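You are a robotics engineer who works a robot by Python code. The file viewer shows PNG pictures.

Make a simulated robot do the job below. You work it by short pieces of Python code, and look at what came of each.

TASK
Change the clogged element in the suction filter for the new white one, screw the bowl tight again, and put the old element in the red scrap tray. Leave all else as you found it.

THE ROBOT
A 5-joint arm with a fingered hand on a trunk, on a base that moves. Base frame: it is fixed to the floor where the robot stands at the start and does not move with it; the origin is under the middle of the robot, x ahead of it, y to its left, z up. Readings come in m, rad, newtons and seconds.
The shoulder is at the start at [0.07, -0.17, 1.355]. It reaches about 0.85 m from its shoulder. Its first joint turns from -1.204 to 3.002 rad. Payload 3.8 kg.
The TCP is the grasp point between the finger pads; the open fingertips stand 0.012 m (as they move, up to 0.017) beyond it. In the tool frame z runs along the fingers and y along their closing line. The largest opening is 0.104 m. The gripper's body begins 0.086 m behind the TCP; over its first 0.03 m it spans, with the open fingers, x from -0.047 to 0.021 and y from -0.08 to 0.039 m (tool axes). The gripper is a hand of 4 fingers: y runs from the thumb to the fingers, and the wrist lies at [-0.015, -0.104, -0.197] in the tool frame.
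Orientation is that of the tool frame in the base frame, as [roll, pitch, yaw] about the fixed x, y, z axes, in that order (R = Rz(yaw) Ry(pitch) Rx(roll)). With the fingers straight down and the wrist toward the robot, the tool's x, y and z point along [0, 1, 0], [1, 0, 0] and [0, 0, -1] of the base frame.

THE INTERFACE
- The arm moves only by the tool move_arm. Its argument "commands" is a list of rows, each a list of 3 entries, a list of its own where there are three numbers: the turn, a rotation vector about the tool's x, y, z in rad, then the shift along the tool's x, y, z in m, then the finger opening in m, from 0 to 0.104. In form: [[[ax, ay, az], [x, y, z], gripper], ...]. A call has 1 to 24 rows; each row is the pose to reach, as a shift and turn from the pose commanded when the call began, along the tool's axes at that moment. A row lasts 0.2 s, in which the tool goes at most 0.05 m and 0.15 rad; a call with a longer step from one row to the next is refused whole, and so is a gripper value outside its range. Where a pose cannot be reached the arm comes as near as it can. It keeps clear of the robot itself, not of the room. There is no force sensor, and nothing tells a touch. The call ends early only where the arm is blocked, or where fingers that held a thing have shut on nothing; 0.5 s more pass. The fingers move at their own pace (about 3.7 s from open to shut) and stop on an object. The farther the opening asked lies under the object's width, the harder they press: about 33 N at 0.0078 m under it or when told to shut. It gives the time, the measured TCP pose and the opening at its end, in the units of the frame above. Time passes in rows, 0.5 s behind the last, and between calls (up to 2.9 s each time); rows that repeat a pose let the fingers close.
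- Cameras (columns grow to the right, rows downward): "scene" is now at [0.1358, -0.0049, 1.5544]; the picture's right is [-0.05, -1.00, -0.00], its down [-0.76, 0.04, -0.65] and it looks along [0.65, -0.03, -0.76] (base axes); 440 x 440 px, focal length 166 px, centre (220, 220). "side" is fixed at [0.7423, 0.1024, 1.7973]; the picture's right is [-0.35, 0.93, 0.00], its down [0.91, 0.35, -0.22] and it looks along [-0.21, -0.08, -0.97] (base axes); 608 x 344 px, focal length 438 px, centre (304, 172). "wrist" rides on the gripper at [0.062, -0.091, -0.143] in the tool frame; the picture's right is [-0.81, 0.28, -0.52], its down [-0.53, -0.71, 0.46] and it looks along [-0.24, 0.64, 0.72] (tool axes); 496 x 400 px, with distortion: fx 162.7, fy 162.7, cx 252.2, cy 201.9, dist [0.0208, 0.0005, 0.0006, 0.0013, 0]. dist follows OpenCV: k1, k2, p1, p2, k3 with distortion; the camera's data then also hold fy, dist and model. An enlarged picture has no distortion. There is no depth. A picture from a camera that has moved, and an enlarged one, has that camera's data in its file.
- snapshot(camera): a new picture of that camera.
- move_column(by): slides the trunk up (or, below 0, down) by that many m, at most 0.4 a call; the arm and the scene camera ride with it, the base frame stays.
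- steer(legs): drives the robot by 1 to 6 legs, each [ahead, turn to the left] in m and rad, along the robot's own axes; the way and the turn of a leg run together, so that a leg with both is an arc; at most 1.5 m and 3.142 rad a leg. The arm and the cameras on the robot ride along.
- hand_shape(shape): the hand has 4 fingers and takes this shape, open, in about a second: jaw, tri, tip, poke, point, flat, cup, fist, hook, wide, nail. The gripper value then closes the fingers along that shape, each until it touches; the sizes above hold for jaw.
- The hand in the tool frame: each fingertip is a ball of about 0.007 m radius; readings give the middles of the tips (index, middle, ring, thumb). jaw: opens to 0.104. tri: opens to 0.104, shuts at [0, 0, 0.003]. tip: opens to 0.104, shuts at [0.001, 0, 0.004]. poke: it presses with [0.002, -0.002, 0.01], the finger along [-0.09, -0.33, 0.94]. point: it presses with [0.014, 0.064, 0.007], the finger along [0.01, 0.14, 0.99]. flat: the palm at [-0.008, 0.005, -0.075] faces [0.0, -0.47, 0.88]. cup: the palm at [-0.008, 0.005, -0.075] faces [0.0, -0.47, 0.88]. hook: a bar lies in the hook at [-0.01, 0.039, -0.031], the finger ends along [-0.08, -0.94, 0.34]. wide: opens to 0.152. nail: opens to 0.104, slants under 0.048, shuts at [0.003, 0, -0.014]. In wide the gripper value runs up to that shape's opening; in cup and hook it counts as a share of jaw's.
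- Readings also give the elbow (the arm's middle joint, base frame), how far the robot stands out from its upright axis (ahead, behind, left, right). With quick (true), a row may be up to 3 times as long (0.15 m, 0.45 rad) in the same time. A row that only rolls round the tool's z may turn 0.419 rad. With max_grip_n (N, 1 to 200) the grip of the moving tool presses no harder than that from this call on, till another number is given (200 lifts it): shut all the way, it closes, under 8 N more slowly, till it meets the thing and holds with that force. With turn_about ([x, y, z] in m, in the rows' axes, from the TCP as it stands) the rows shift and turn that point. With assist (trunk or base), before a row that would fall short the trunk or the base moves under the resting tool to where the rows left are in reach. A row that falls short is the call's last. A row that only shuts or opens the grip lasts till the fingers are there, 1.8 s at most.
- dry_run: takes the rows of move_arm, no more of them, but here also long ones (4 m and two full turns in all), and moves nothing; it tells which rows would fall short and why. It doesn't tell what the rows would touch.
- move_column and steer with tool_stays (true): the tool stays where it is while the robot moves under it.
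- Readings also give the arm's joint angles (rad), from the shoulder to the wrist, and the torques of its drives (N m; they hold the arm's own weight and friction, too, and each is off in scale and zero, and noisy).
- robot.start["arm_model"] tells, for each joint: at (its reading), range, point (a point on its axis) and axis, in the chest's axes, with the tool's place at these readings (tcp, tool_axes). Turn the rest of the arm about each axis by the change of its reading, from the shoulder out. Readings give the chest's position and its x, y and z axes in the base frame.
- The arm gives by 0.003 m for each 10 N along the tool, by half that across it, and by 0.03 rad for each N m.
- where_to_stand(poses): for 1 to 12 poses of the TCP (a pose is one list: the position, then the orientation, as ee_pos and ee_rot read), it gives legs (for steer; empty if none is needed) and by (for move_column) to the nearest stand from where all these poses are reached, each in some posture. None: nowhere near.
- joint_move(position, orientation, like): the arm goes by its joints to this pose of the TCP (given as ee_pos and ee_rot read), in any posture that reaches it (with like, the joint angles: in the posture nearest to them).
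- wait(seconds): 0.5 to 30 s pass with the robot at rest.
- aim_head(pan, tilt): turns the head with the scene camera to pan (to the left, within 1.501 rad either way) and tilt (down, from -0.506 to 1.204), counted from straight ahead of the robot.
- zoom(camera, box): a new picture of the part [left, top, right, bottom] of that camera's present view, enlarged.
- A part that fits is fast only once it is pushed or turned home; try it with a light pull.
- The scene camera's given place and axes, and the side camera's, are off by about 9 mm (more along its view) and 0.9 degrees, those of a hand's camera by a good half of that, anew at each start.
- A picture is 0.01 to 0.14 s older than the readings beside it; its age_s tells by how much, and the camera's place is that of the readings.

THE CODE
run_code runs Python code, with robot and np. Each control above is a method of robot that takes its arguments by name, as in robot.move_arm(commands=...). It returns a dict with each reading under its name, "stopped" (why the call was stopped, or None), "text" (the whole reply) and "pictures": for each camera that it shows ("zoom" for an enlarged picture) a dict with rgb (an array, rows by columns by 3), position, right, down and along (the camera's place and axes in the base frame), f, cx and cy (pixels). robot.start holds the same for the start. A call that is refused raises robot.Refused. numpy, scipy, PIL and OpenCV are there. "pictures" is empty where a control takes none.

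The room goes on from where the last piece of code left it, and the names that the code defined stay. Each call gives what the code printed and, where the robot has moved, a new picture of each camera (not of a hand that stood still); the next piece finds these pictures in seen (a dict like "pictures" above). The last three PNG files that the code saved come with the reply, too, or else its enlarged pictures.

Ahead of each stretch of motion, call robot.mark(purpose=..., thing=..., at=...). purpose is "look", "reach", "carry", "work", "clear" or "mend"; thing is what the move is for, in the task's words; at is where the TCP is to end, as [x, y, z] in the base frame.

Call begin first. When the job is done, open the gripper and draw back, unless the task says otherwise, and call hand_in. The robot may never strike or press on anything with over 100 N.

Request:
begin()

```text
The code runs in /workdir/runs/start0.
time: 0.0
ee_pos: [0.4064, -0.2608, 1.0281]
ee_rot: [3.141, 0.001, 1.572]
width: 0.1036
shape: jaw
fingertips: [[0.006, 0.0583, 0.0025], [-0.0104, 0.0604, 0.0044], [-0.0283, 0.0588, -0.0002], [-0.0003, -0.0588, 0.0021]]
joint angles: [-0.925, 2.365, 0.0, 2.398, 0.0, -0.827, 2.365]
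joint torques: [10.3, 6.04, 0.63, -0.89, -0.16, -0.51, 0.01]
elbow: [0.2802, -0.4068, 1.4764]
trunk travel left (down, up): [-0.807, 0.133]
robot x, y, heading: [-0.0005, -0.0009, 0.0]
stands out: [0.483, 0.272, 0.309, 0.487]
chest position: [0.0, -0.0004, 1.355]
chest axes: [[1.0, 0.0, 0.0], [0.0, 1.0, 0.0002], [0.0, -0.0002, 1.0]]
head pan, tilt: [-0.054, 0.862]
at 0 s; pictures: scene, wrist, side
```

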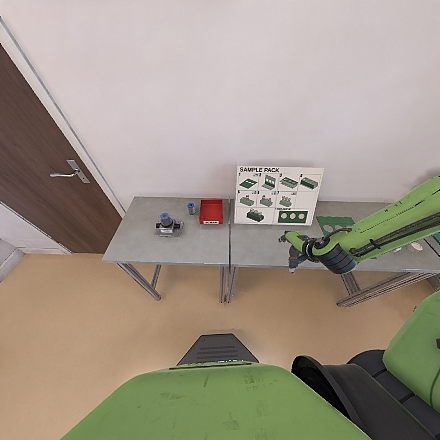

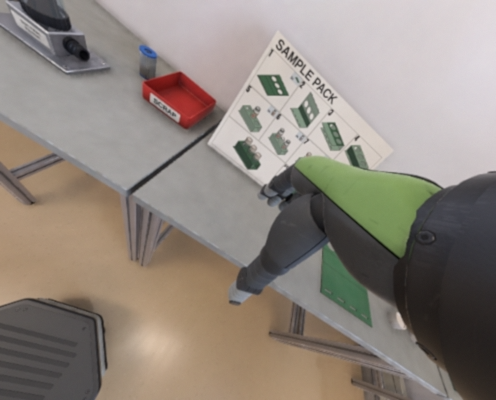

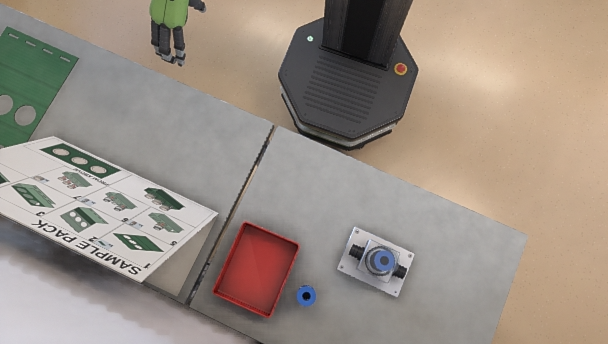

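```python
from PIL import Image
import json
print(robot.start.keys())
print(robot.start['arm_model'])
def sv(p,name): Image.fromarray(np.asarray(p['rgb']).astype(np.uint8)).save(name)
z1=robot.zoom(camera='scene',box=[145,185,225,255])['pictures']['zoom']
z2=robot.zoom(camera='side',box=[280,210,430,330])['pictures']['zoom']
z3=robot.zoom(camera='wrist',box=[0,0,170,130])['pictures']['zoom']
for z in (z1,z2,z3): print({k:v for k,v in z.items() if k!='rgb'}, z['rgb'].shape)
```

```text
dict_keys(['stopped', 'text', 'time', 'ee_pos', 'ee_rot', 'width', 'shape', 'fingertips', 'joint angles', 'joint torques', 'elbow', 'trunk travel left (down, up)', 'robot x, y, heading', 'stands out', 'chest position', 'chest axes', 'head pan, tilt', 'pictures', 'arm_model'])
{'at': [-0.9245, 2.36475, 0.0, 2.39896, 0.0, -0.82781, 2.3644], 'range': [[-1.15192, 2.96706], [-0.40143, 2.56563], [0.0, 0.0], [0.03491, 2.51327], [0.0, 0.0], [-2.00713, 2.00713], [-3.00197, 3.00197]], 'point': [[0.0699, -0.1001, 0.0001], [0.0699, -0.1693, 0.0001], [0.1279, -0.2407, 0.0439], [0.2811, -0.4073, 0.1223], [0.3045, -0.3745, 0.0358], [0.3022, -0.275, -0.1292], [0.3353, -0.275, -0.1731]], 'axis': [[0.0, -1.0, 0.0002], [-0.6023, 0.0002, 0.7982], [0.0, 0.0, 0.0], [0.5596, 0.7132, 0.4221], [0.0, 0.0, 0.0], [0.5596, 0.7132, 0.4221], [0.6021, 0.0001, -0.7984]], 'slides': [False, False, False, False, False, False, False], 'tcp': [0.4067, -0.26, -0.3264], 'tool_axes': [[-0.0004, 1.0, -0.0002], [1.0, 0.0004, 0.0004], [0.0004, -0.0002, -1.0]]}
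{'position': array([ 0.1358, -0.0049,  1.5544]), 'right': array([-5.380e-02, -9.986e-01, -2.000e-04]), 'down': array([-0.7587,  0.041 , -0.6501]), 'along': array([ 0.6492, -0.0348, -0.7599]), 'f': 913.1, 'cx': 412.5, 'cy': 220.0, 'age_s': 0.032} (440, 440, 3)
{'position': array([0.7423, 0.1024, 1.7973]), 'right': array([-0.3549,  0.9349,  0.    ]), 'down': array([ 0.9116,  0.3461, -0.222 ]), 'along': array([-0.2075, -0.0788, -0.975 ]), 'f': 1254.2, 'cx': 157.8, 'cy': -108.9, 'age_s': 0.101} (344, 608, 3)
{'position': array([ 0.3163, -0.1968,  1.1725]), 'right': array([ 0.2755, -0.8105,  0.517 ]), 'down': array([-0.7137, -0.5327, -0.4547]), 'along': array([ 0.6439, -0.2437, -0.7252]), 'f': 500.1, 'cx': 741.4, 'cy': 603.4, 'age_s': 0.03} (394, 496, 3)
at 0 s; pictures: 002_zoom.png, 003_zoom.png, 004_zoom.png
```

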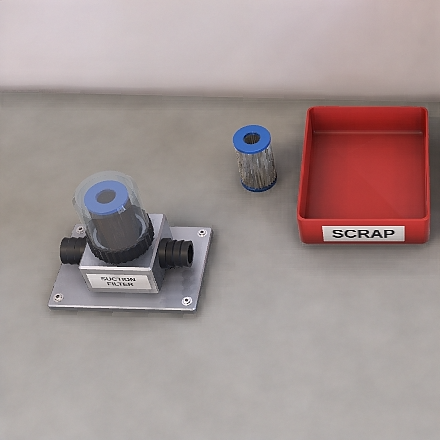

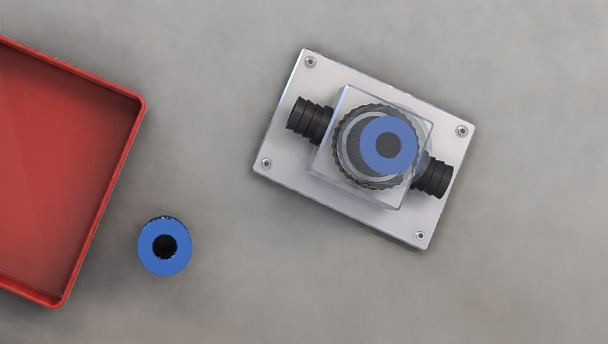

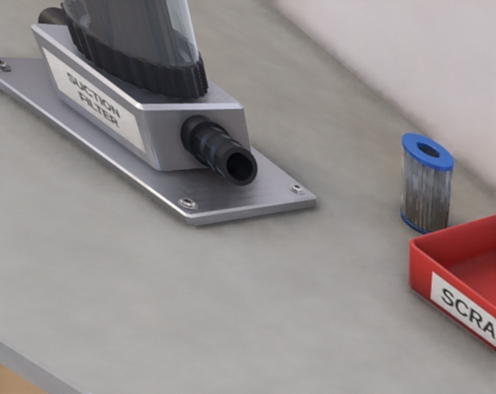

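```python
a=robot.zoom(camera='scene',box=[150,205,186,241])['pictures']['zoom']
b=robot.zoom(camera='scene',box=[180,196,204,220])['pictures']['zoom']
c=robot.zoom(camera='scene',box=[300,170,440,310])['pictures']['zoom']
```

```text
at 0 s; pictures: 005_zoom.png, 006_zoom.png, 007_zoom.png
```

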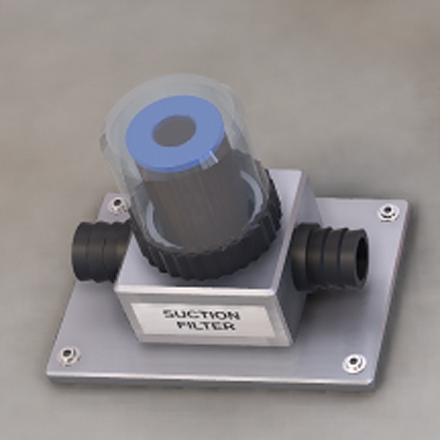

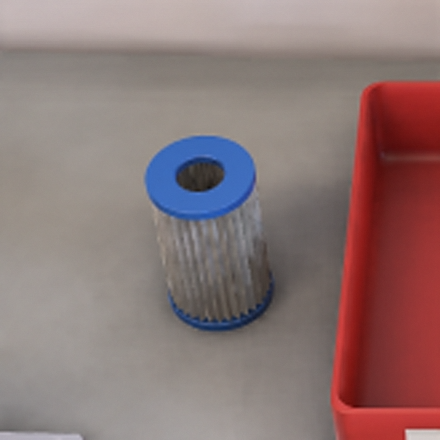

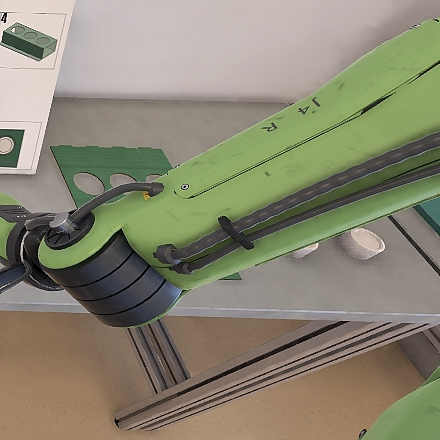

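```python
d=robot.zoom(camera='side',box=[326,222,426,302])['pictures']['zoom']
e=robot.zoom(camera='wrist',box=[115,35,180,95])['pictures']['zoom']
f=robot.zoom(camera='side',box=[200,210,340,330])['pictures']['zoom']
```

```text
at 0 s; pictures: 008_zoom.png, 009_zoom.png, 010_zoom.png
```

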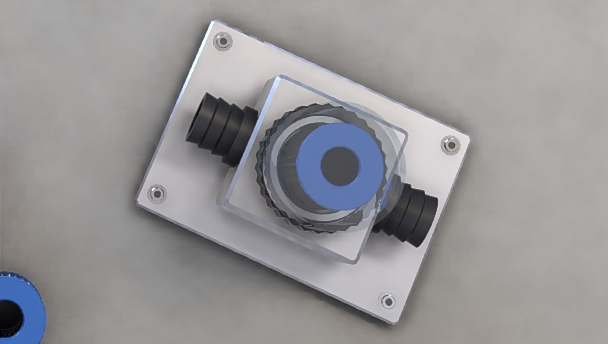

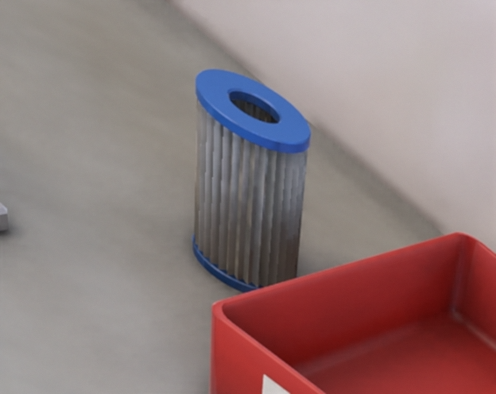

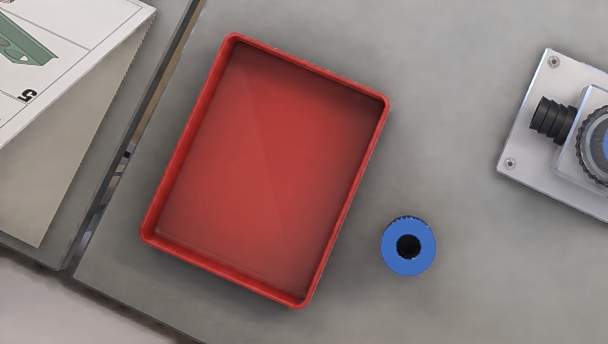

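```python
from scipy.spatial.transform import Rotation as Rot
def ray(p,u,v):
    d=np.array(p['along'])+np.array(p['right'])*(u-p['cx'])/p['f']+np.array(p['down'])*(v-p['cy'])/p['f']
    return np.array(p['position']),d/np.linalg.norm(d)
def tri(*obs):
    A=np.zeros((3,3));B=np.zeros(3);rs=[]
    for p,u,v in obs:
        o,dd=ray(p,u,v);M=np.eye(3)-np.outer(dd,dd);A+=M;B+=M@o;rs.append((o,M))
    x=np.linalg.solve(A,B)
    return x.round(4),[round(float(np.linalg.norm(M@(x-o))),4) for o,M in rs]
def onz(p,u,v,z):
    o,dd=ray(p,u,v);return (o+dd*(z-o[2])/dd[2]).round(4)
def proj(p,X):
    r=np.array(X)-np.array(p['position']);zz=r@np.array(p['along'])
    return np.stack([p['cx']+p['f']*(r@np.array(p['right']))/zz,p['cy']+p['f']*(r@np.array(p['down']))/zz],-1)
print('old top',tri((a,174,131),(d,340,166)))
print('new top',tri((b,200,174),(f,408,248),(e,253,106)),tri((b,200,174),(f,408,248)))
print('screw near right',tri((a,354,361),(d,223,41),(z3,187,203)),tri((a,354,361),(d,223,41)))
print('screw far right',tri((a,388,210),(d,157,194),(z3,298,187)),tri((a,388,210),(d,157,194)))
print('screw near left',tri((a,67,354),(d,451,145),(z3,3,63)),tri((a,67,354),(d,451,145)))
print('screw far left',tri((a,118,204),(d,389,301)))
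print('tray NL',tri((z1,298,220),(f,389,99)))
print('tray FL',tri((z1,308,107),(f,303,309)))
print('tray FR',tri((z1,428,107),(f,140,237)))
print('tray NR',tri((z1,432,220),(f,231,32)))
print('block top NL',tri((a,116,287),(d,407,132)))
print('block top NR',tri((a,279,293),(d,280,76)))
print('block top FR',tri((a,305,172),(d,226,203)))
```

```text
old top (array([0.6718, 0.2315, 0.9743]), [0.0025, 0.0025])
new top (array([0.7894, 0.1205, 0.9106]), [0.0092, 0.0052, 0.0071]) (array([0.7847, 0.1204, 0.9275]), [0.0025, 0.0025])
screw near right (array([0.6297, 0.1758, 0.8606]), [0.0101, 0.006, 0.0083]) (array([0.6273, 0.1751, 0.8805]), [0.0021, 0.0021])
screw far right (array([0.711 , 0.1698, 0.8612]), [0.0096, 0.0062, 0.008]) (array([0.707 , 0.1693, 0.8805]), [0.0024, 0.0024])
screw near left (array([0.6394, 0.2955, 0.8615]), [0.0097, 0.0077, 0.0086]) (array([0.6359, 0.2924, 0.8823]), [0.0028, 0.0028])
screw far left (array([0.7149, 0.2865, 0.8826]), [0.0033, 0.0033])
tray NL (array([0.6959, 0.0738, 0.9052]), [0.0015, 0.0015])
tray FL (array([0.8479, 0.0685, 0.9082]), [0.0027, 0.0027])
tray FR (array([ 0.8443, -0.0552,  0.9047]), [0.004, 0.004])
tray NR (array([ 0.6917, -0.0502,  0.9018]), [0.003, 0.003])
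block top NL (array([0.6416, 0.2642, 0.9175]), [0.0029, 0.0029])
block top NR (array([0.6378, 0.201 , 0.9139]), [0.0035, 0.0035])
block top FR (array([0.7009, 0.1974, 0.9143]), [0.0026, 0.0026])
at 0 s; pictures: none, as the robot has not moved
```

```python
from scipy.optimize import least_squares
AM=robot.start['arm_model']
JI=[0,1,3,5,6]
q0=np.array(AM['at'])[JI];PT=np.array(AM['point'])[JI];AX=np.array(AM['axis'])[JI];AX/=np.linalg.norm(AX,axis=1)[:,None]
RG=np.array(AM['range'])[JI]
T0=np.array(AM['tcp']);R0=np.array(AM['tool_axes']).T
def rotm(a,t):
    K=np.array([[0,-a[2],a[1]],[a[2],0,-a[0]],[-a[1],a[0],0]]);return np.eye(3)+np.sin(t)*K+(1-np.cos(t))*K@K
def fk(q,full=False):
    R=np.eye(3);t=np.zeros(3);ps=[]
    for i in range(5):
        ps.append(R@PT[i]+t)
        Ri=rotm(AX[i],q[i]-q0[i]);t=t+R@(PT[i]-Ri@PT[i]);R=R@Ri
    if full: return R@T0+t,R@R0,ps
    return R@T0+t,R@R0
def Rdown(psi): # psi: heading of tool y in the base frame
    return Rot.from_euler('xyz',[np.pi,0,np.pi/2+psi]).as_matrix()
def ik6(xy,R,qi):
    def fun(q):
        p,Rq=fk(q);return np.r_[(p[:2]-xy),0.3*Rot.from_matrix(Rq@R.T).as_rotvec()]
    s=least_squares(fun,np.clip(qi,RG[:,0]+1e-3,RG[:,1]-1e-3),bounds=(RG[:,0],RG[:,1]),max_nfev=60)
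    return s.x,np.linalg.norm(s.fun),fk(s.x)[0][2]
rng=np.random.default_rng(0)
def allsol(xy,R,n=12):
    out=[]
    for k in range(n):
        qi=q0 if k==0 else rng.uniform(RG[:,0],RG[:,1])
        q,er,z=ik6(np.array(xy),R,qi)
        if er<1e-4 and not any(np.abs(q-o[0]).max()<0.02 for o in out): out.append((q,z))
    return out
import time
t=time.time()
for xy in [(0.67,0.23),(0.55,0.0),(0.55,-0.17)]:
    print(xy)
    for deg in range(-90,181,20):
        s=allsol(xy,Rdown(np.radians(deg)),8)
        print(deg,[(q.round(2).tolist(),round(z,3)) for q,z in s])
print(time.time()-t)
```

```text
(0.67, 0.23)
-90 []
-70 []
-50 []
-30 []
-10 []
10 []
30 []
50 []
70 []
90 []
110 []
130 []
150 []
170 []
(0.55, 0.0)
-90 []
-70 []
-50 []
-30 []
-10 []
10 []
30 [([0.31, -0.32, 1.69, -1.44, -0.51], np.float64(-0.404))]
50 []
70 []
90 []
110 []
130 []
150 []
170 []
(0.55, -0.17)
-90 []
-70 []
-50 []
-30 []
-10 []
10 []
30 []
50 []
70 []
90 []
110 []
130 []
150 []
170 []
8.021868705749512
at 0 s; pictures: none, as the robot has not moved
```

```python
print('roll axis in tool',R0.T@AX[4],'pt',R0.T@(PT[4]-T0),'wrist',R0.T@(PT[3]-T0))
print([np.round(PT[i+1]-PT[i],4) for i in range(4)])
n=AX[2]
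print([round((PT[i]-PT[1])@n,4) for i in range(5)], AX[4]@n)
u=np.cross(AX[1],n); 
print([(round((PT[i]-PT[1])@u,4),round((PT[i]-PT[1])@AX[1],4)) for i in range(5)])
for deg in (-60,-30,0,30,60,90):
    try:
        r=robot.where_to_stand(poses=[[0.672,0.231,0.96,np.pi,0,np.pi/2+np.radians(deg)]])
        print(deg,r['text'])
    except Exception as ex: print(ex)
for rg in ((0,30),(0,30,60),(30,60,90),(-30,0,30),(0,30,60,90)):
    r=robot.where_to_stand(poses=[[0.672,0.231,0.96,np.pi,0,np.pi/2+np.radians(deg)] for deg in rg]);print(rg,r['text'])
```

```text
roll axis in tool [1.88403111e-05 6.01790616e-01 7.98654006e-01] pt [-0.0150021  -0.07134468 -0.15332556] wrist [-0.01499764 -0.10442712 -0.1972388 ]
[array([ 0.    , -0.0692,  0.    ]), array([ 0.2112, -0.238 ,  0.1222]), array([ 0.0211,  0.1323, -0.2515]), array([ 0.0331,  0.    , -0.0439])]
[np.float64(0.0494), np.float64(0.0), np.float64(0.0), np.float64(0.0), np.float64(0.0)] 1.8400535547565472e-06
[(np.float64(0.0485), np.float64(0.0)), (np.float64(0.0), np.float64(0.0)), (np.float64(-0.3396), np.float64(-0.0297)), (np.float64(-0.1508), np.float64(-0.2432)), (np.float64(-0.1507), np.float64(-0.2981))]
-60 legs: [[0.0, 1.293], [0.546, 0.0], [0.0, -1.031]]
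by: 0.0
-30 legs: [[0.0, -1.571], [-0.075, 0.0], [0.0, 2.618]]
by: 0.0
0 legs: [[0.0, -1.571], [-0.3, 0.0], [0.0, 1.833]]
by: 0.0
30 legs: [[0.0, 1.107], [0.1677, 0.0], [0.0, -0.845]]
by: 0.0
60 legs: [[0.0, -0.785], [0.1061, 0.0], [0.0, 1.833]]
by: -0.1
90 legs: [[0.0, 1.19], [0.4039, 0.0], [0.0, -0.667]]
by: 0.0
(0, 30) legs: None
by: None
(0, 30, 60) legs: None
by: None
(30, 60, 90) legs: None
by: None
(-30, 0, 30) legs: None
by: None
(0, 30, 60, 90) legs: None
by: None
at 0 s; pictures: scene, wrist, side
```

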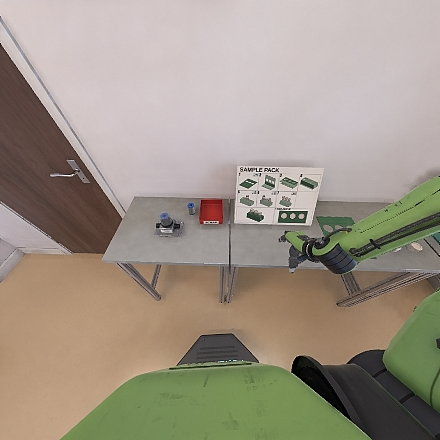

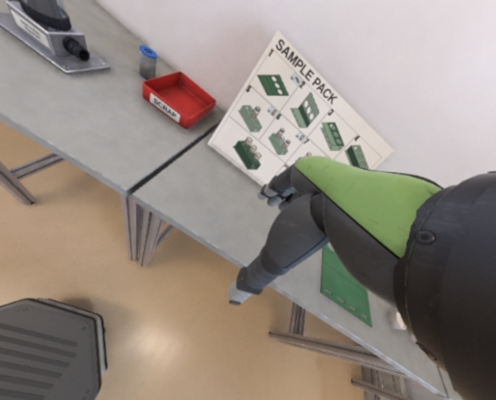

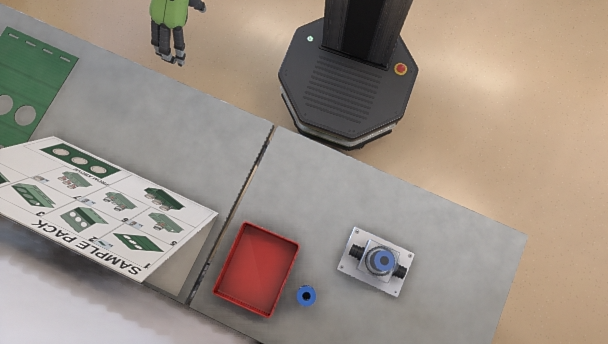

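```python
h1=robot.zoom(camera='scene',box=[270,220,330,280])['pictures']['zoom']
h2=robot.zoom(camera='side',box=[120,0,230,75])['pictures']['zoom']
h3=robot.zoom(camera='wrist',box=[200,130,420,320])['pictures']['zoom']
S0=robot.start
def pose(r): return np.array(r['ee_pos']),Rot.from_euler('xyz',r['ee_rot']).as_matrix()
p_,R_=pose(S0)
tips=np.array(S0['fingertips'])@R_.T+p_
for h in (h1,h2,h3): print(proj(h,tips).round(1).tolist(),h['f'])
```

```text
[[85.7, 163.8], [114.8, 160.9], [152.9, 157.0], [176.8, 382.9]] 1217.4
[[332.2, 297.2], [295.6, 290.9], [254.9, 268.5], [430.9, 57.5]] 2006.6
[[149.9, 136.9], [169.0, 149.6], [194.2, 162.7], [95.2, 338.5]] 341.0
at 0 s; pictures: 023_zoom.png, 024_zoom.png, 025_zoom.png
```

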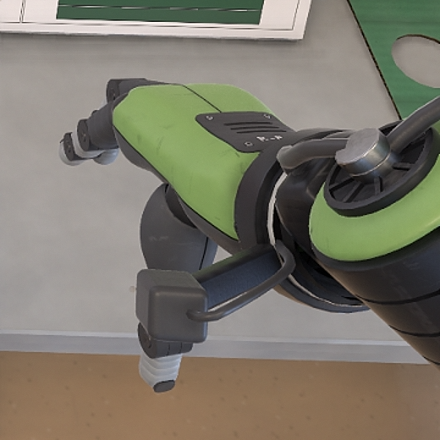

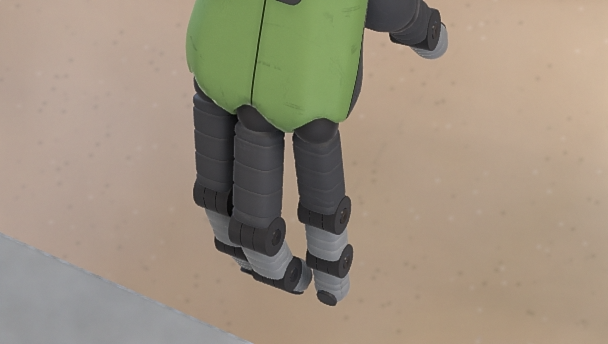

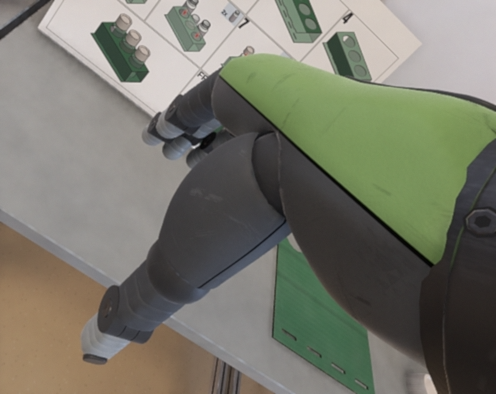

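```python
SH=np.array([0.0699,-0.1693,0.0]);WT=R0.T@(PT[3]-T0);AT=R0.T@AX[4];YH=np.array([0,1.,0])
def Rg(psi,beta,lean=0): # beta: pitch toward 'roll axis vertical' (37 deg)
    return Rdown(psi)@rotm(np.array([0,1.,0]),lean)@rotm(np.array([1.,0,0]),beta)
print((Rg(0,np.radians(37))@AT).round(3))
zs=np.arange(-0.56,0.0,0.004)
def scan(x,y,beta,psis):
    Rs=np.array([Rg(ps,beta) for ps in psis]) if not isinstance(psis,tuple) else psis[0]
    Wv=(Rs@WT)[:,None,:]+np.stack([np.full_like(zs,x),np.full_like(zs,y),zs],-1)[None]-SH
    av=np.broadcast_to((Rs@AT)[:,None,:],Wv.shape)
    n0=np.cross(Wv,av);n0/=np.linalg.norm(n0,axis=-1,keepdims=True)
    res=[]
    for s1 in (1,-1):
      for s2 in (1,-1):
        n=s1*n0;q2=s2*np.arccos(-n[...,1]);s=np.sin(q2)
        d0=-n*np.array([1,0,1])/s[...,None];q1=np.arctan2(d0[...,0],-d0[...,2])
        dd=np.cos(q2)[...,None]*d0-s[...,None]*YH;ee=np.stack([-np.cos(q1),0*q1,-np.sin(q1)],-1)
        F=Wv-(0.3396*dd-0.0297*ee);r=np.linalg.norm(F,axis=-1)-0.285
        q4=np.arctan2(-(F*ee).sum(-1),(F*dd).sum(-1))+0.104
        q6=(np.arctan2(-(av*ee).sum(-1),(av*dd).sum(-1))-q4+np.pi)%(2*np.pi)-np.pi
        ok=(q1>RG[0,0])&(q1<RG[0,1])&(q2>RG[1,0])&(q2<RG[1,1])&(q4>RG[2,0])&(q4<RG[2,1])&(abs(q6)<2.0)
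        c=(r[:,1:]*r[:,:-1]<0)&ok[:,1:]&ok[:,:-1]
        for i,j in zip(*np.nonzero(c)): res.append((i,zs[j],q1[i,j],q2[i,j],q4[i,j],q6[i,j],s1))
    return res
degs=np.arange(-180,180,3)
for bd in (0,10,20,28):
    Rs=(np.array([Rg(ps,np.radians(bd)) for ps in np.radians(degs)]),)
    best=[]
    for x in np.arange(0.1,0.8,0.04):
        for y in np.arange(-0.8,0.15,0.04):
            if np.hypot(x,y)<0.45: continue
            res=scan(x,y,0,Rs)
            if not res: continue
            A_=np.array(res)
            m=max((len(set(A_[abs(A_[:,1]-zc)<0.04,0])),zc) for zc in zs[::3])
            best.append((m[0]*3,len(set(A_[:,0]))*3,round(x,2),round(y,2),round(m[1],2)))
    best.sort(reverse=True);print(bd,[tuple(float(v) for v in b_) for b_ in best[:8]])
    best.sort(key=lambda t:-t[1]);print('   any z',[tuple(float(v) for v in b_) for b_ in best[:5]])
```

```text
[-0.  0. -1.]
0 [(171.0, 204.0, 0.3, -0.44, -0.49), (162.0, 171.0, 0.3, -0.4, -0.46), (156.0, 168.0, 0.38, -0.28, -0.36), (153.0, 174.0, 0.34, -0.4, -0.44), (153.0, 168.0, 0.38, -0.32, -0.38), (150.0, 192.0, 0.34, -0.44, -0.45), (150.0, 171.0, 0.38, -0.36, -0.39), (150.0, 165.0, 0.34, -0.36, -0.43)]
   any z [(102.0, 228.0, 0.38, -0.52, -0.52), (84.0, 216.0, 0.38, -0.56, -0.52), (111.0, 213.0, 0.38, -0.48, -0.4), (81.0, 213.0, 0.38, -0.6, -0.4), (78.0, 213.0, 0.42, -0.52, -0.39)]
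10 [(135.0, 147.0, 0.38, -0.28, -0.4), (132.0, 150.0, 0.42, -0.32, -0.38), (126.0, 165.0, 0.1, -0.8, -0.04), (123.0, 141.0, 0.38, -0.32, -0.42), (120.0, 159.0, 0.14, -0.8, -0.04), (117.0, 150.0, 0.46, -0.36, -0.36), (117.0, 147.0, 0.42, -0.36, -0.4), (117.0, 132.0, 0.34, -0.32, -0.45)]
   any z [(84.0, 204.0, 0.5, -0.52, -0.38), (66.0, 198.0, 0.5, -0.48, -0.26), (45.0, 189.0, 0.46, -0.56, -0.33), (78.0, 180.0, 0.5, -0.44, -0.28), (93.0, 177.0, 0.46, -0.44, -0.36)]
20 [(138.0, 153.0, 0.1, -0.8, -0.1), (129.0, 141.0, 0.14, -0.8, -0.12), (120.0, 141.0, 0.3, -0.76, -0.12), (117.0, 123.0, 0.18, -0.8, -0.13), (114.0, 144.0, 0.38, -0.72, -0.12), (111.0, 126.0, 0.26, -0.76, -0.09), (102.0, 126.0, 0.42, -0.68, -0.07), (99.0, 108.0, 0.34, -0.72, -0.08)]
   any z [(69.0, 156.0, 0.58, -0.48, -0.33), (138.0, 153.0, 0.1, -0.8, -0.1), (78.0, 150.0, 0.58, -0.44, -0.45), (114.0, 144.0, 0.38, -0.72, -0.12), (69.0, 144.0, 0.54, -0.56, -0.04)]
28 [(141.0, 141.0, 0.18, -0.76, -0.09), (132.0, 132.0, 0.62, -0.48, -0.21), (129.0, 129.0, 0.38, -0.68, -0.07), (126.0, 126.0, 0.38, -0.72, -0.16), (126.0, 126.0, 0.1, -0.8, -0.15), (123.0, 123.0, 0.3, -0.72, -0.07), (120.0, 141.0, 0.22, -0.76, -0.12), (108.0, 108.0, 0.3, -0.76, -0.16)]
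   any z [(93.0, 144.0, 0.62, -0.44, -0.14), (141.0, 141.0, 0.18, -0.76, -0.09), (120.0, 141.0, 0.22, -0.76, -0.12), (132.0, 132.0, 0.62, -0.48, -0.21), (129.0, 129.0, 0.38, -0.68, -0.07)]
at 0 s; pictures: none, as the robot has not moved
```

```python
degs=np.arange(-180,180,10)
Rs=(np.array([Rg(ps,0) for ps in np.radians(degs)]),)
for xy in [(0.4067,-0.26),(0.38,-0.28),(0.38,-0.34),(0.34,-0.40),(0.30,-0.44)]:
    print(xy)
    for r_ in sorted(scan(*xy,0,Rs)):
        q=np.array([*r_[2:6],0.]);Rq=fk(q)[1];q7=Rot.from_matrix(Rq.T@Rs[0][r_[0]]).as_rotvec()@AT
        print('  ',degs[r_[0]],np.round(r_[1:6],3).tolist(),round(q7,2))
```

```text
(0.4067, -0.26)
   -30 [-0.336, -0.014, 0.363, 2.42, -1.858] 0.63
   -20 [-0.476, -0.24, 0.311, 2.082, -1.25] 0.52
   -10 [-0.36, -1.089, 2.549, 2.366, -0.983] 2.7
   0 [-0.328, -0.925, 2.362, 2.398, -0.827] 2.36
   10 [-0.324, -0.852, 2.224, 2.368, -0.665] 2.09
   20 [-0.324, -0.818, 2.146, 2.318, -0.499] 1.88
   30 [-0.324, -0.801, 2.114, 2.259, -0.33] 1.71
   40 [-0.324, -0.794, 2.109, 2.197, -0.159] 1.57
   50 [-0.32, -0.789, 2.13, 2.135, 0.01] 1.45
   60 [-0.316, -0.787, 2.163, 2.076, 0.174] 1.34
   70 [-0.304, -0.779, 2.214, 2.021, 0.335] 1.24
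   80 [-0.288, -0.768, 2.274, 1.968, 0.492] 1.15
   90 [-0.272, -0.759, 2.337, 1.918, 0.642] 1.05
   100 [-0.256, -0.755, 2.405, 1.87, 0.781] 0.95
   100 [-0.032, -0.267, 2.503, 1.743, 1.288] 1.27
   110 [-0.244, -0.764, 2.475, 1.824, 0.902] 0.84
   110 [-0.056, -0.354, 2.538, 1.731, 1.327] 1.09
   120 [-0.248, -0.81, 2.546, 1.781, 0.981] 0.7
(0.38, -0.28)
   -30 [-0.412, -0.276, 0.448, 2.318, -1.515] 0.76
   -20 [-0.532, -0.28, 0.325, 1.902, -1.032] 0.53
   -10 [-0.352, -1.025, 2.293, 2.43, -0.999] 2.44
   0 [-0.344, -0.925, 2.114, 2.414, -0.844] 2.11
   10 [-0.348, -0.884, 2.005, 2.364, -0.678] 1.87
   20 [-0.356, -0.871, 1.949, 2.299, -0.505] 1.68
   30 [-0.364, -0.873, 1.934, 2.23, -0.332] 1.52
   40 [-0.364, -0.875, 1.958, 2.167, -0.165] 1.4
   50 [-0.364, -0.883, 1.996, 2.105, -0.004] 1.29
   60 [-0.36, -0.889, 2.048, 2.048, 0.15] 1.19
   70 [-0.352, -0.895, 2.111, 1.995, 0.295] 1.1
   80 [-0.344, -0.904, 2.178, 1.945, 0.432] 1.0
   90 [-0.336, -0.917, 2.25, 1.898, 0.557] 0.91
   100 [-0.332, -0.94, 2.324, 1.853, 0.666] 0.8
   110 [-0.332, -0.976, 2.401, 1.808, 0.756] 0.68
   120 [-0.34, -1.031, 2.48, 1.761, 0.822] 0.55
   130 [-0.356, -1.106, 2.562, 1.707, 0.863] 0.42
(0.38, -0.34)
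   -50 [-0.404, -0.22, 0.586, 2.255, -1.67] 1.11
   -40 [-0.464, -0.337, 0.572, 2.119, -1.345] 1.01
   -30 [-0.544, -0.142, 0.397, 1.674, -0.994] 0.69
   -20 [-0.388, -1.089, 2.138, 2.281, -0.956] 2.43
   -10 [-0.38, -0.974, 1.95, 2.268, -0.81] 2.09
   0 [-0.388, -0.925, 1.831, 2.214, -0.643] 1.83
   10 [-0.396, -0.91, 1.782, 2.149, -0.471] 1.64
   20 [-0.4, -0.91, 1.78, 2.083, -0.301] 1.5
   30 [-0.4, -0.917, 1.807, 2.02, -0.135] 1.39
   40 [-0.4, -0.928, 1.846, 1.958, 0.026] 1.28
   50 [-0.392, -0.939, 1.904, 1.901, 0.179] 1.19
   60 [-0.388, -0.955, 1.963, 1.846, 0.324] 1.09
   70 [-0.38, -0.973, 2.03, 1.794, 0.46] 1.0
   80 [-0.376, -0.998, 2.098, 1.745, 0.582] 0.89
   90 [-0.372, -1.029, 2.171, 1.696, 0.692] 0.79
   100 [-0.368, -1.067, 2.248, 1.646, 0.789] 0.67
   110 [-0.376, -1.124, 2.324, 1.598, 0.86] 0.55
(0.34, -0.4)
   -80 [-0.428, -0.251, 0.67, 2.141, -1.837] 1.59
   -70 [-0.448, -0.319, 0.684, 2.115, -1.653] 1.49
   -60 [-0.476, -0.412, 0.706, 2.068, -1.43] 1.41
   -50 [-0.504, -0.471, 0.71, 1.997, -1.212] 1.31
   -40 [-0.548, -0.363, 0.586, 1.762, -0.966] 1.03
   -30 [-0.42, -1.061, 1.785, 2.199, -0.941] 2.23
   -20 [-0.428, -0.959, 1.59, 2.148, -0.784] 1.87
   -10 [-0.44, -0.926, 1.508, 2.076, -0.61] 1.65
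   0 [-0.448, -0.925, 1.495, 2.007, -0.436] 1.5
   10 [-0.452, -0.938, 1.519, 1.942, -0.266] 1.38
   20 [-0.452, -0.956, 1.563, 1.882, -0.104] 1.28
   30 [-0.448, -0.977, 1.621, 1.827, 0.05] 1.19
   40 [-0.444, -1.0, 1.683, 1.774, 0.197] 1.1
   50 [-0.436, -1.024, 1.753, 1.723, 0.335] 1.02
   60 [-0.428, -1.051, 1.826, 1.675, 0.465] 0.93
   70 [-0.424, -1.084, 1.898, 1.629, 0.582] 0.83
   80 [-0.42, -1.121, 1.974, 1.585, 0.686] 0.73
(0.3, -0.44)
   -130 [-0.548, -0.085, 0.508, 1.56, -1.884] 2.21
   -120 [-0.52, -0.156, 0.558, 1.721, -1.895] 2.09
   -110 [-0.504, -0.221, 0.601, 1.828, -1.853] 1.98
   -100 [-0.5, -0.296, 0.641, 1.895, -1.762] 1.89
   -90 [-0.5, -0.365, 0.679, 1.936, -1.648] 1.8
   -80 [-0.504, -0.432, 0.716, 1.955, -1.511] 1.71
   -70 [-0.512, -0.504, 0.756, 1.955, -1.353] 1.63
   -60 [-0.52, -0.555, 0.786, 1.934, -1.191] 1.54
   -50 [-0.536, -0.464, 0.706, 1.794, -1.013] 1.3
   -40 [-0.448, -1.031, 1.532, 2.125, -0.951] 2.12
   -30 [-0.472, -0.901, 1.29, 2.028, -0.776] 1.71
   -20 [-0.488, -0.881, 1.234, 1.943, -0.592] 1.51
   -10 [-0.496, -0.897, 1.25, 1.878, -0.417] 1.39
   0 [-0.496, -0.925, 1.3, 1.825, -0.254] 1.3
   10 [-0.492, -0.955, 1.362, 1.777, -0.099] 1.22
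   20 [-0.484, -0.984, 1.432, 1.731, 0.049] 1.15
   30 [-0.48, -1.015, 1.499, 1.685, 0.193] 1.06
   40 [-0.472, -1.046, 1.573, 1.641, 0.327] 0.98
   50 [-0.46, -1.078, 1.652, 1.598, 0.454] 0.9
   60 [-0.452, -1.113, 1.729, 1.556, 0.57] 0.81
at 0 s; pictures: none, as the robot has not moved
```

```python
def rowsto(p0,R0_,poses,w):
    out=[]
    for i,(p,R) in enumerate(poses):
        wi=w[i] if hasattr(w,'__len__') else w
        out.append([Rot.from_matrix(R0_.T@R).as_rotvec().tolist(),(R0_.T@(np.array(p)-p0)).tolist(),float(wi)])
    return out
def dry(poses,w=0.1):
    r=robot.dry_run(commands=rowsto(p_,R_,poses,w));return r
r=dry([(p_,Rdown(np.radians(k))) for k in range(8,129,8)]);print(r['text']);print(r.keys())
pp=np.array([0.385,-0.285,1.355-0.35])
r=dry([(pp,Rdown(np.radians(k))) for k in range(0,137,8)]);print(r['text'])
r=dry([(pp,Rdown(np.radians(k))) for k in range(0,-30,-4)]);print(r['text'])
r=dry([(p_+[0,0,-0.01*k],Rdown(0)) for k in range(1,15)]);print(r['text'])
r=dry([(p_+[0,0,0.01*k],Rdown(0)) for k in range(1,15)]);print(r['text'])
sc=S0['pictures']['scene'];sd=S0['pictures']['side']
print('table corner NL',tri((sc,103,260),(sd,527,233)),'seam',tri((sc,229,264),(sd,276,125)))
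print('far',onz(sc,135,197,0.872),onz(sc,231,199,0.872))
print('legs',onz(sc,222,303,0),onz(sc,229,303,0),onz(sc,159,299,0),'base front',onz(sc,215,334,0.25))
print('board',tri((sc,237,166),(sd,143,282)),tri((sc,234,223),(sd,217,213)))
```

```text
would fall short: row 1, 2, 3, 6, 7, 8, 9, 10, 11, 12, 13, 14, 15, 16 (row 1: the arm can't take that pose from this posture; short by 0.002 m and 0.07 rad; no clear posture reaches the last pose from here; with assist the robot looks for a place from which the rows are in reach)
fingertips at the last pose, as now bent (base frame): [[0.366, -0.218, 1.026], [0.379, -0.207, 1.025], [0.393, -0.196, 1.029], [0.443, -0.307, 1.026]]
dict_keys(['stopped', 'text', 'would fall short', 'fingertips at the last pose, as now bent (base frame)', 'pictures'])
would fall short: row 1, 4, 5, 6, 7, 8, 9, 11, 12, 13, 14, 15, 16, 17, 18 (row 1: the arm can't take that pose from this posture; short by 0.01 m and 0.0 rad; no clear posture reaches the last pose from here; with assist the robot looks for a place from which the rows are in reach)
fingertips at the last pose, as now bent (base frame): [[0.34, -0.248, 1.002], [0.351, -0.235, 1.001], [0.362, -0.223, 1.005], [0.428, -0.325, 1.003]]
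would fall short: row 1, 5, 6, 7, 8 (row 1: the arm can't take that pose from this posture; short by 0.01 m and 0.0 rad; the last pose is in reach with the trunk moved by 0.1 m; with assist the robot looks for a place from which the rows are in reach)
fingertips at the last pose, as now bent (base frame): [[0.439, -0.306, 1.002], [0.432, -0.322, 1.001], [0.424, -0.337, 1.005], [0.333, -0.257, 1.003]]
would fall short: row 1, 2, 3, 4, 5, 6, 7, 8, 9, 10, 11, 12, 13, 14 (row 1: the arm can't take that pose from this posture; short by 0.008 m and 0.0 rad; no clear posture reaches the last pose from here; it does with the tool turned by [-0.192, -0.192, 0.0] rad about the base axes; with assist the robot looks for a place from which the rows are in reach)
fingertips at the last pose, as now bent (base frame): [[0.465, -0.254, 0.885], [0.466, -0.271, 0.884], [0.466, -0.288, 0.888], [0.348, -0.26, 0.886]]
would fall short: row 1, 2, 3, 4, 5, 6, 7, 8, 9, 10, 11, 12, 13, 14 (row 1: the arm can't take that pose from this posture; short by 0.009 m and 0.0 rad; no clear posture reaches the last pose from here; with assist the robot looks for a place from which the rows are in reach)
fingertips at the last pose, as now bent (base frame): [[0.465, -0.254, 1.165], [0.466, -0.271, 1.164], [0.466, -0.288, 1.168], [0.348, -0.26, 1.166]]
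table corner NL (array([0.5067, 0.5025, 0.8797]), [0.0065, 0.0065]) seam (array([ 0.4652, -0.0661,  0.8661]), [0.0036, 0.0036])
far [0.9325 0.4749 0.872 ] [ 0.8826 -0.1118  0.872 ]
legs [ 0.5215 -0.0426  0.    ] [ 0.5182 -0.103   0.    ] [0.5834 0.5063 0.    ] base front [0.2761 0.0204 0.25  ]
board (array([ 0.8429, -0.1218,  1.118 ]), [0.0027, 0.0027]) (array([ 0.6943, -0.1114,  0.872 ]), [0.0019, 0.0019])
at 0 s; pictures: scene, wrist, side
```

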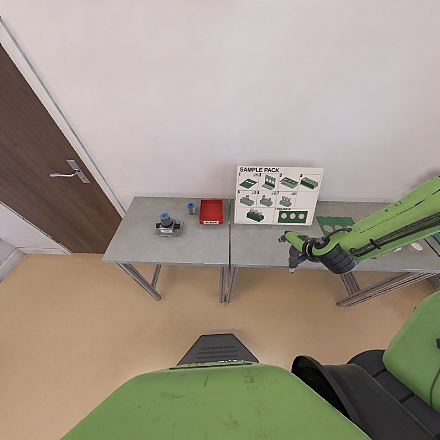

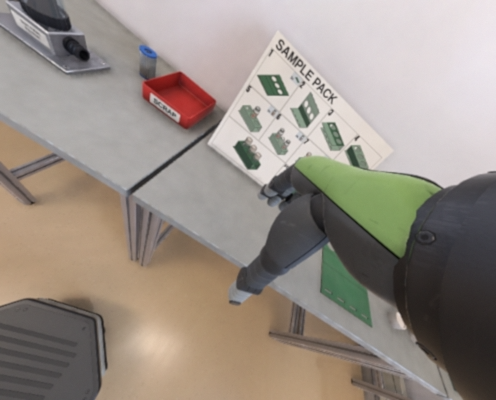

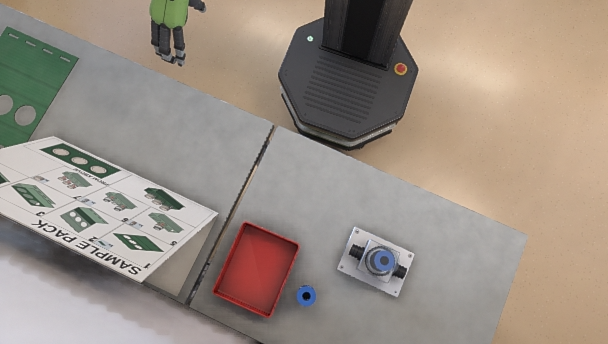

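```python
def ikp(pc,Rc,qi,wr=(1,1,1),wp=30.):
    # position (chest frame) firm, orientation as near as can be; wr weights about chest x,y,z
    wr=np.array(wr,float)
    def fun(q):
        p,Rq=fk(q);return np.r_[wp*10*(p-pc),wr*Rot.from_matrix(Rq@Rc.T).as_rotvec()]
    s=least_squares(fun,np.clip(qi,RG[:,0]+0.031,RG[:,1]-0.031),bounds=(RG[:,0]+0.03,RG[:,1]-0.03),max_nfev=300,xtol=1e-10,ftol=1e-10)
    p,Rq=fk(s.x);return s.x,p-pc,Rot.from_matrix(Rq@Rc.T).as_rotvec()
def sweep(pc,degs,qi=q0):
    q=qi.copy();o=[]
    for k in degs:
        q,ep,er=ikp(np.array(pc),Rdown(np.radians(k)),q,(1,1,3),wp=3);o.append((q.copy(),ep,er))
    return o
for pc in [(0.4067,-0.26,-0.3264),(0.385,-0.285,-0.35),(0.385,-0.285,-0.30),(0.385,-0.285,-0.25),(0.38,-0.32,-0.375),(0.36,-0.32,-0.39)]:
    o=sweep(pc,range(0,121,10))
    print(pc,[round(float(np.degrees(np.linalg.norm(er[:2]))),2) for q,ep,er in o],max(np.linalg.norm(ep) for q,ep,er in o))
CH=np.array(S0['chest position'])
o=sweep((0.385,-0.285,-0.35),range(0,129,8))
r=dry([(fk(q)[0]+CH,fk(q)[1]) for q,_,_ in o]);print(r['text'])
print([q.round(2).tolist() for q,_,_ in o])
for dz in (0.001,0.002,0.003,0.004,0.006):
    r=dry([(fk(q)[0]+CH+[0,0,dz],fk(q)[1]) for q,_,_ in o]);print(dz,r['text'][:200])
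    r=dry([(fk(q)[0]+CH-[0,0,dz],fk(q)[1]) for q,_,_ in o]);print(-dz,r['text'][:200])
```

```text
(0.4067, -0.26, -0.3264) [0.02, 1.66, 1.97, 1.64, 1.91, 3.71, 6.33, 8.87, 10.86, 12.07, 12.38, 11.64, 11.11] 0.0030074924177257733
(0.385, -0.285, -0.35) [1.14, 0.17, 2.68, 6.1, 9.26, 5.77, 2.3, 0.69, 2.98, 4.4, 4.86, 4.26, 2.53] 0.003388512710980652
(0.385, -0.285, -0.3) [9.27, 11.11, 15.09, 19.78, 24.62, 29.38, 33.96, 38.31, 42.43, 46.31, 50.0, 53.52, 56.91] 0.01826431287451109
(0.385, -0.285, -0.25) [14.69, 15.55, 18.51, 22.55, 27.0, 31.53, 36.01, 40.37, 44.63, 48.84, 53.1, 57.55, 62.31] 0.04929983568936713
(0.38, -0.32, -0.375) [1.12, 1.68, 5.4, 9.09, 12.38, 4.66, 1.4, 1.2, 2.99, 3.87, 3.78, 2.67, 4.31] 0.004413948286829165
(0.36, -0.32, -0.39) [3.16, 0.67, 4.69, 8.46, 11.9, 14.71, 2.6, 0.01, 1.75, 2.59, 2.46, 2.95, 10.03] 0.0057644736513460864
would fall short: row 8 (row 8: the arm can't take that pose from this posture; short by 0.006 m and 0.227 rad; another posture of the arm reaches the last pose; with assist the robot looks for a place from which the rows are in reach)
fingertips at the last pose, as now bent (base frame): [[0.345, -0.243, 1.002], [0.358, -0.231, 1.001], [0.371, -0.221, 1.005], [0.422, -0.331, 1.004]]
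[[-0.94, 2.15, 2.37, -0.8, 2.15], [-0.9, 2.04, 2.34, -0.67, 1.93], [-0.86, 1.95, 2.32, -0.58, 1.73], [-0.85, 1.92, 2.3, -0.52, 1.56], [-0.84, 1.92, 2.29, -0.45, 1.42], [-0.85, 1.94, 2.27, -0.39, 1.31], [-0.85, 1.96, 2.23, -0.28, 1.21], [-0.87, 2.02, 2.01, 0.21, 1.27], [-0.88, 2.08, 1.99, 0.26, 1.17], [-0.9, 2.13, 1.97, 0.32, 1.08], [-0.92, 2.2, 1.95, 0.37, 0.99], [-0.94, 2.26, 1.92, 0.44, 0.91], [-0.96, 2.32, 1.89, 0.51, 0.82], [-0.99, 2.38, 1.85, 0.59, 0.73], [-1.02, 2.44, 1.8, 0.68, 0.64], [-1.06, 2.5, 1.75, 0.77, 0.55], [-1.09, 2.54, 1.7, 0.87, 0.43]]
0.001 would fall short: row 8, 9 (row 8: the arm can't take that pose from this posture; short by 0.006 m and 0.262 rad; another posture of the arm reaches the last pose; with assist the robot looks for a p
-0.001 would fall short: row 8 (row 8: the arm can't take that pose from this posture; short by 0.005 m and 0.227 rad; another posture of the arm reaches the last pose; with assist the robot looks for a plac
0.002 would fall short: row 8, 9, 10 (row 8: the arm can't take that pose from this posture; short by 0.006 m and 0.279 rad; another posture of the arm reaches the last pose; with assist the robot looks for
-0.002 every row is in reach
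fingertips at the last pose, as now bent (base frame): [[0.345, -0.243, 1.0], [0.358, -0.231, 0.999], [0.371, -0.221, 1.003], [0.422, -0.331, 1.002]]
0.003 would fall short: row 8, 9, 10, 11 (row 8: the arm can't take that pose from this posture; short by 0.006 m and 0.279 rad; another posture of the arm reaches the last pose; with assist the robot looks
-0.003 every row is in reach
fingertips at the last pose, as now bent (base frame): [[0.345, -0.243, 0.999], [0.358, -0.231, 0.998], [0.371, -0.221, 1.002], [0.422, -0.331, 1.001]]
0.004 would fall short: row 1, 2, 5, 6, 7, 8, 9, 10, 11 (row 1: the arm can't take that pose from this posture; short by 0.01 m and 0.017 rad; another posture of the arm reaches the last pose; with assist t
-0.004 would fall short: row 2, 3, 7, 9, 11 (row 2: the arm can't take that pose from this posture; short by 0.003 m and 0.087 rad; no clear posture reaches the last pose from here; with assist the robot loo
0.006 would fall short: row 1, 2, 3, 4, 5, 6, 7, 8, 9, 10, 11, 12, 13 (row 1: the arm can't take that pose from this posture; short by 0.013 m and 0.017 rad; no clear posture reaches the last pose from here
-0.006 would fall short: row 1, 2, 3, 4, 5, 6, 7, 9, 10, 11, 12, 13, 14, 16 (row 1: the arm can't take that pose from this posture; short by 0.011 m and 0.0 rad; no clear posture reaches the last pose from h
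at 0 s; pictures: scene, wrist, side
```

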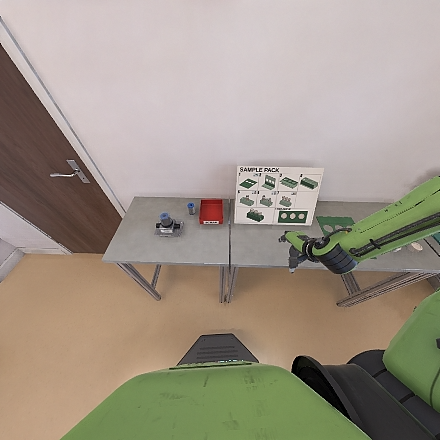

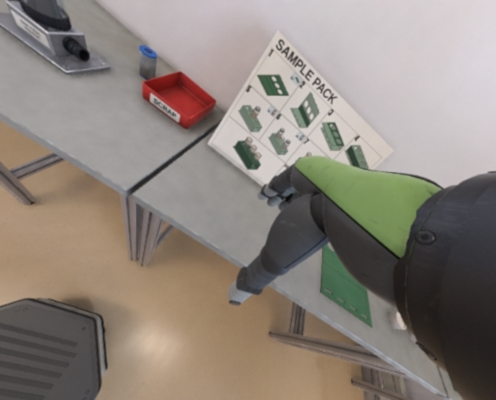

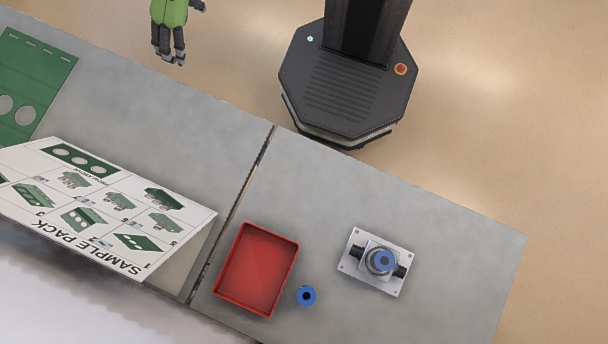

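```python
def branch(pc,Rs,s1=None,s2=1):
    # analytic posture (elbow-out branch) and length residual for poses Rs at chest point pc
    Wv=Rs@WT+np.array(pc)-SH;av=Rs@AT
    n=np.cross(Wv,av);n/=np.linalg.norm(n,axis=-1,keepdims=True);n=n*(S1 if s1 is None else s1)
    q2=s2*np.arccos(-n[...,1]);s=np.sin(q2)
    d0=-n*np.array([1,0,1])/s[...,None];q1=np.arctan2(d0[...,0],-d0[...,2])
    dd=np.cos(q2)[...,None]*d0-s[...,None]*YH;ee=np.stack([-np.cos(q1),0*q1,-np.sin(q1)],-1)
    F=Wv-(0.3396*dd-0.0297*ee);r=np.linalg.norm(F,axis=-1)-0.285
    q4=np.arctan2(-(F*ee).sum(-1),(F*dd).sum(-1))+0.104
    q6=(np.arctan2(-(av*ee).sum(-1),(av*dd).sum(-1))-q4+np.pi)%(2*np.pi)-np.pi
    return r,np.stack([q1,q2,q4,q6],-1)
for S1 in (-1,1):
    r_,q_=branch(T0,R0[None]);print(S1,r_,q_)
    if abs(r_[0])<0.002: break
from scipy.optimize import minimize
def optst(span,bmax,lmax,dmin=0.46,x0=None):
    def ev(v):
        ps=v[3]+np.radians(np.linspace(0,span,17));Rl=Rg(0,v[4],v[5])
        Rs=Rot.from_euler('z',ps[:,None]).as_matrix()@Rl
        return branch(v[:3],Rs)
    def con(v):
        r,q=ev(v)
        return np.r_[v[6]-r*1000,v[6]+r*1000,(q-RG[:4,0]-0.07).ravel(),(RG[:4,1]-0.07-q).ravel(),10*(np.hypot(v[0],v[1])-dmin)]
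    out=[]
    for x0 in [(0.39,-0.28,-0.35,0),(0.38,-0.34,-0.39,0),(0.38,-0.28,-0.35,0.6),(0.34,-0.40,-0.44,-0.3),(0.42,-0.38,-0.37,-0.3),(0.38,-0.48,-0.42,-0.6),(0.38,-0.6,-0.4,-0.6)]:
        s=minimize(lambda v:v[6],np.r_[x0,0,0,10],constraints={'type':'ineq','fun':con},bounds=[(0.1,0.8),(-0.9,0.1),(-0.52,-0.1),(-2,2),(-np.radians(bmax)-1e-9,np.radians(bmax)),(-np.radians(lmax)-1e-9,np.radians(lmax)),(0,50)],method='SLSQP',options={'maxiter':200})
        if con(s.x).min()>-1e-3: out.append(s.x)
    out.sort(key=lambda v:v[6]);return out
for span in (60,90,120):
    for bm,lm in ((0,0),(10,0),(0,15),(10,15),(5,30)):
        o=optst(span,bm,lm)
        if o: v=o[0];print(span,bm,lm,v[:3].round(3),np.degrees(v[3:6]).round(1),'res mm',v[6].round(2))
```

```text
-1 [0.04666822] [[ 2.21703919  0.77623946 -2.07212367  0.50118486]]
1 [-0.00016474] [[-0.92455346  2.3653532   2.39907065 -0.82813183]]
60 0 0 [ 0.287 -0.36  -0.471] [-28.2  -0.   -0. ] res mm 1.8
60 10 0 [ 0.357 -0.297 -0.396] [25.3 10.  -0. ] res mm 0.34
60 0 15 [ 0.412 -0.291 -0.339] [ 4.9  0.  -6. ] res mm 2.33
60 10 15 [ 0.372 -0.311 -0.395] [23.3 10.  -3.8] res mm 0.14
60 5 30 [ 0.355 -0.292 -0.39 ] [47.8  5.  -5.4] res mm 0.76
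90 0 0 [ 0.385 -0.29  -0.357] [-13.5   0.   -0. ] res mm 6.48
90 10 0 [ 0.36  -0.299 -0.394] [ 2.7  9.1 -0. ] res mm 0.73
90 0 15 [ 0.364 -0.281 -0.37 ] [ 39.6  -0.  -11.7] res mm 4.67
90 10 15 [ 0.355 -0.292 -0.394] [0.8 9.7 1.2] res mm 0.7
90 5 30 [ 0.379 -0.298 -0.375] [28.   5.  -5.9] res mm 2.22
120 0 0 [ 0.368 -0.278 -0.358] [ 3.3 -0.  -0. ] res mm 8.75
120 10 0 [ 0.365 -0.28  -0.373] [-6.1  5.7 -0. ] res mm 2.92
120 0 15 [ 0.387 -0.293 -0.354] [ 4.2 -0.  -7.4] res mm 7.9
120 10 15 [ 0.365 -0.28  -0.372] [-5.6  5.7 -0.1] res mm 2.88
120 5 30 [ 0.372 -0.285 -0.37 ] [-2.3  5.  -2.3] res mm 3.02
at 0 s; pictures: none, as the robot has not moved
```

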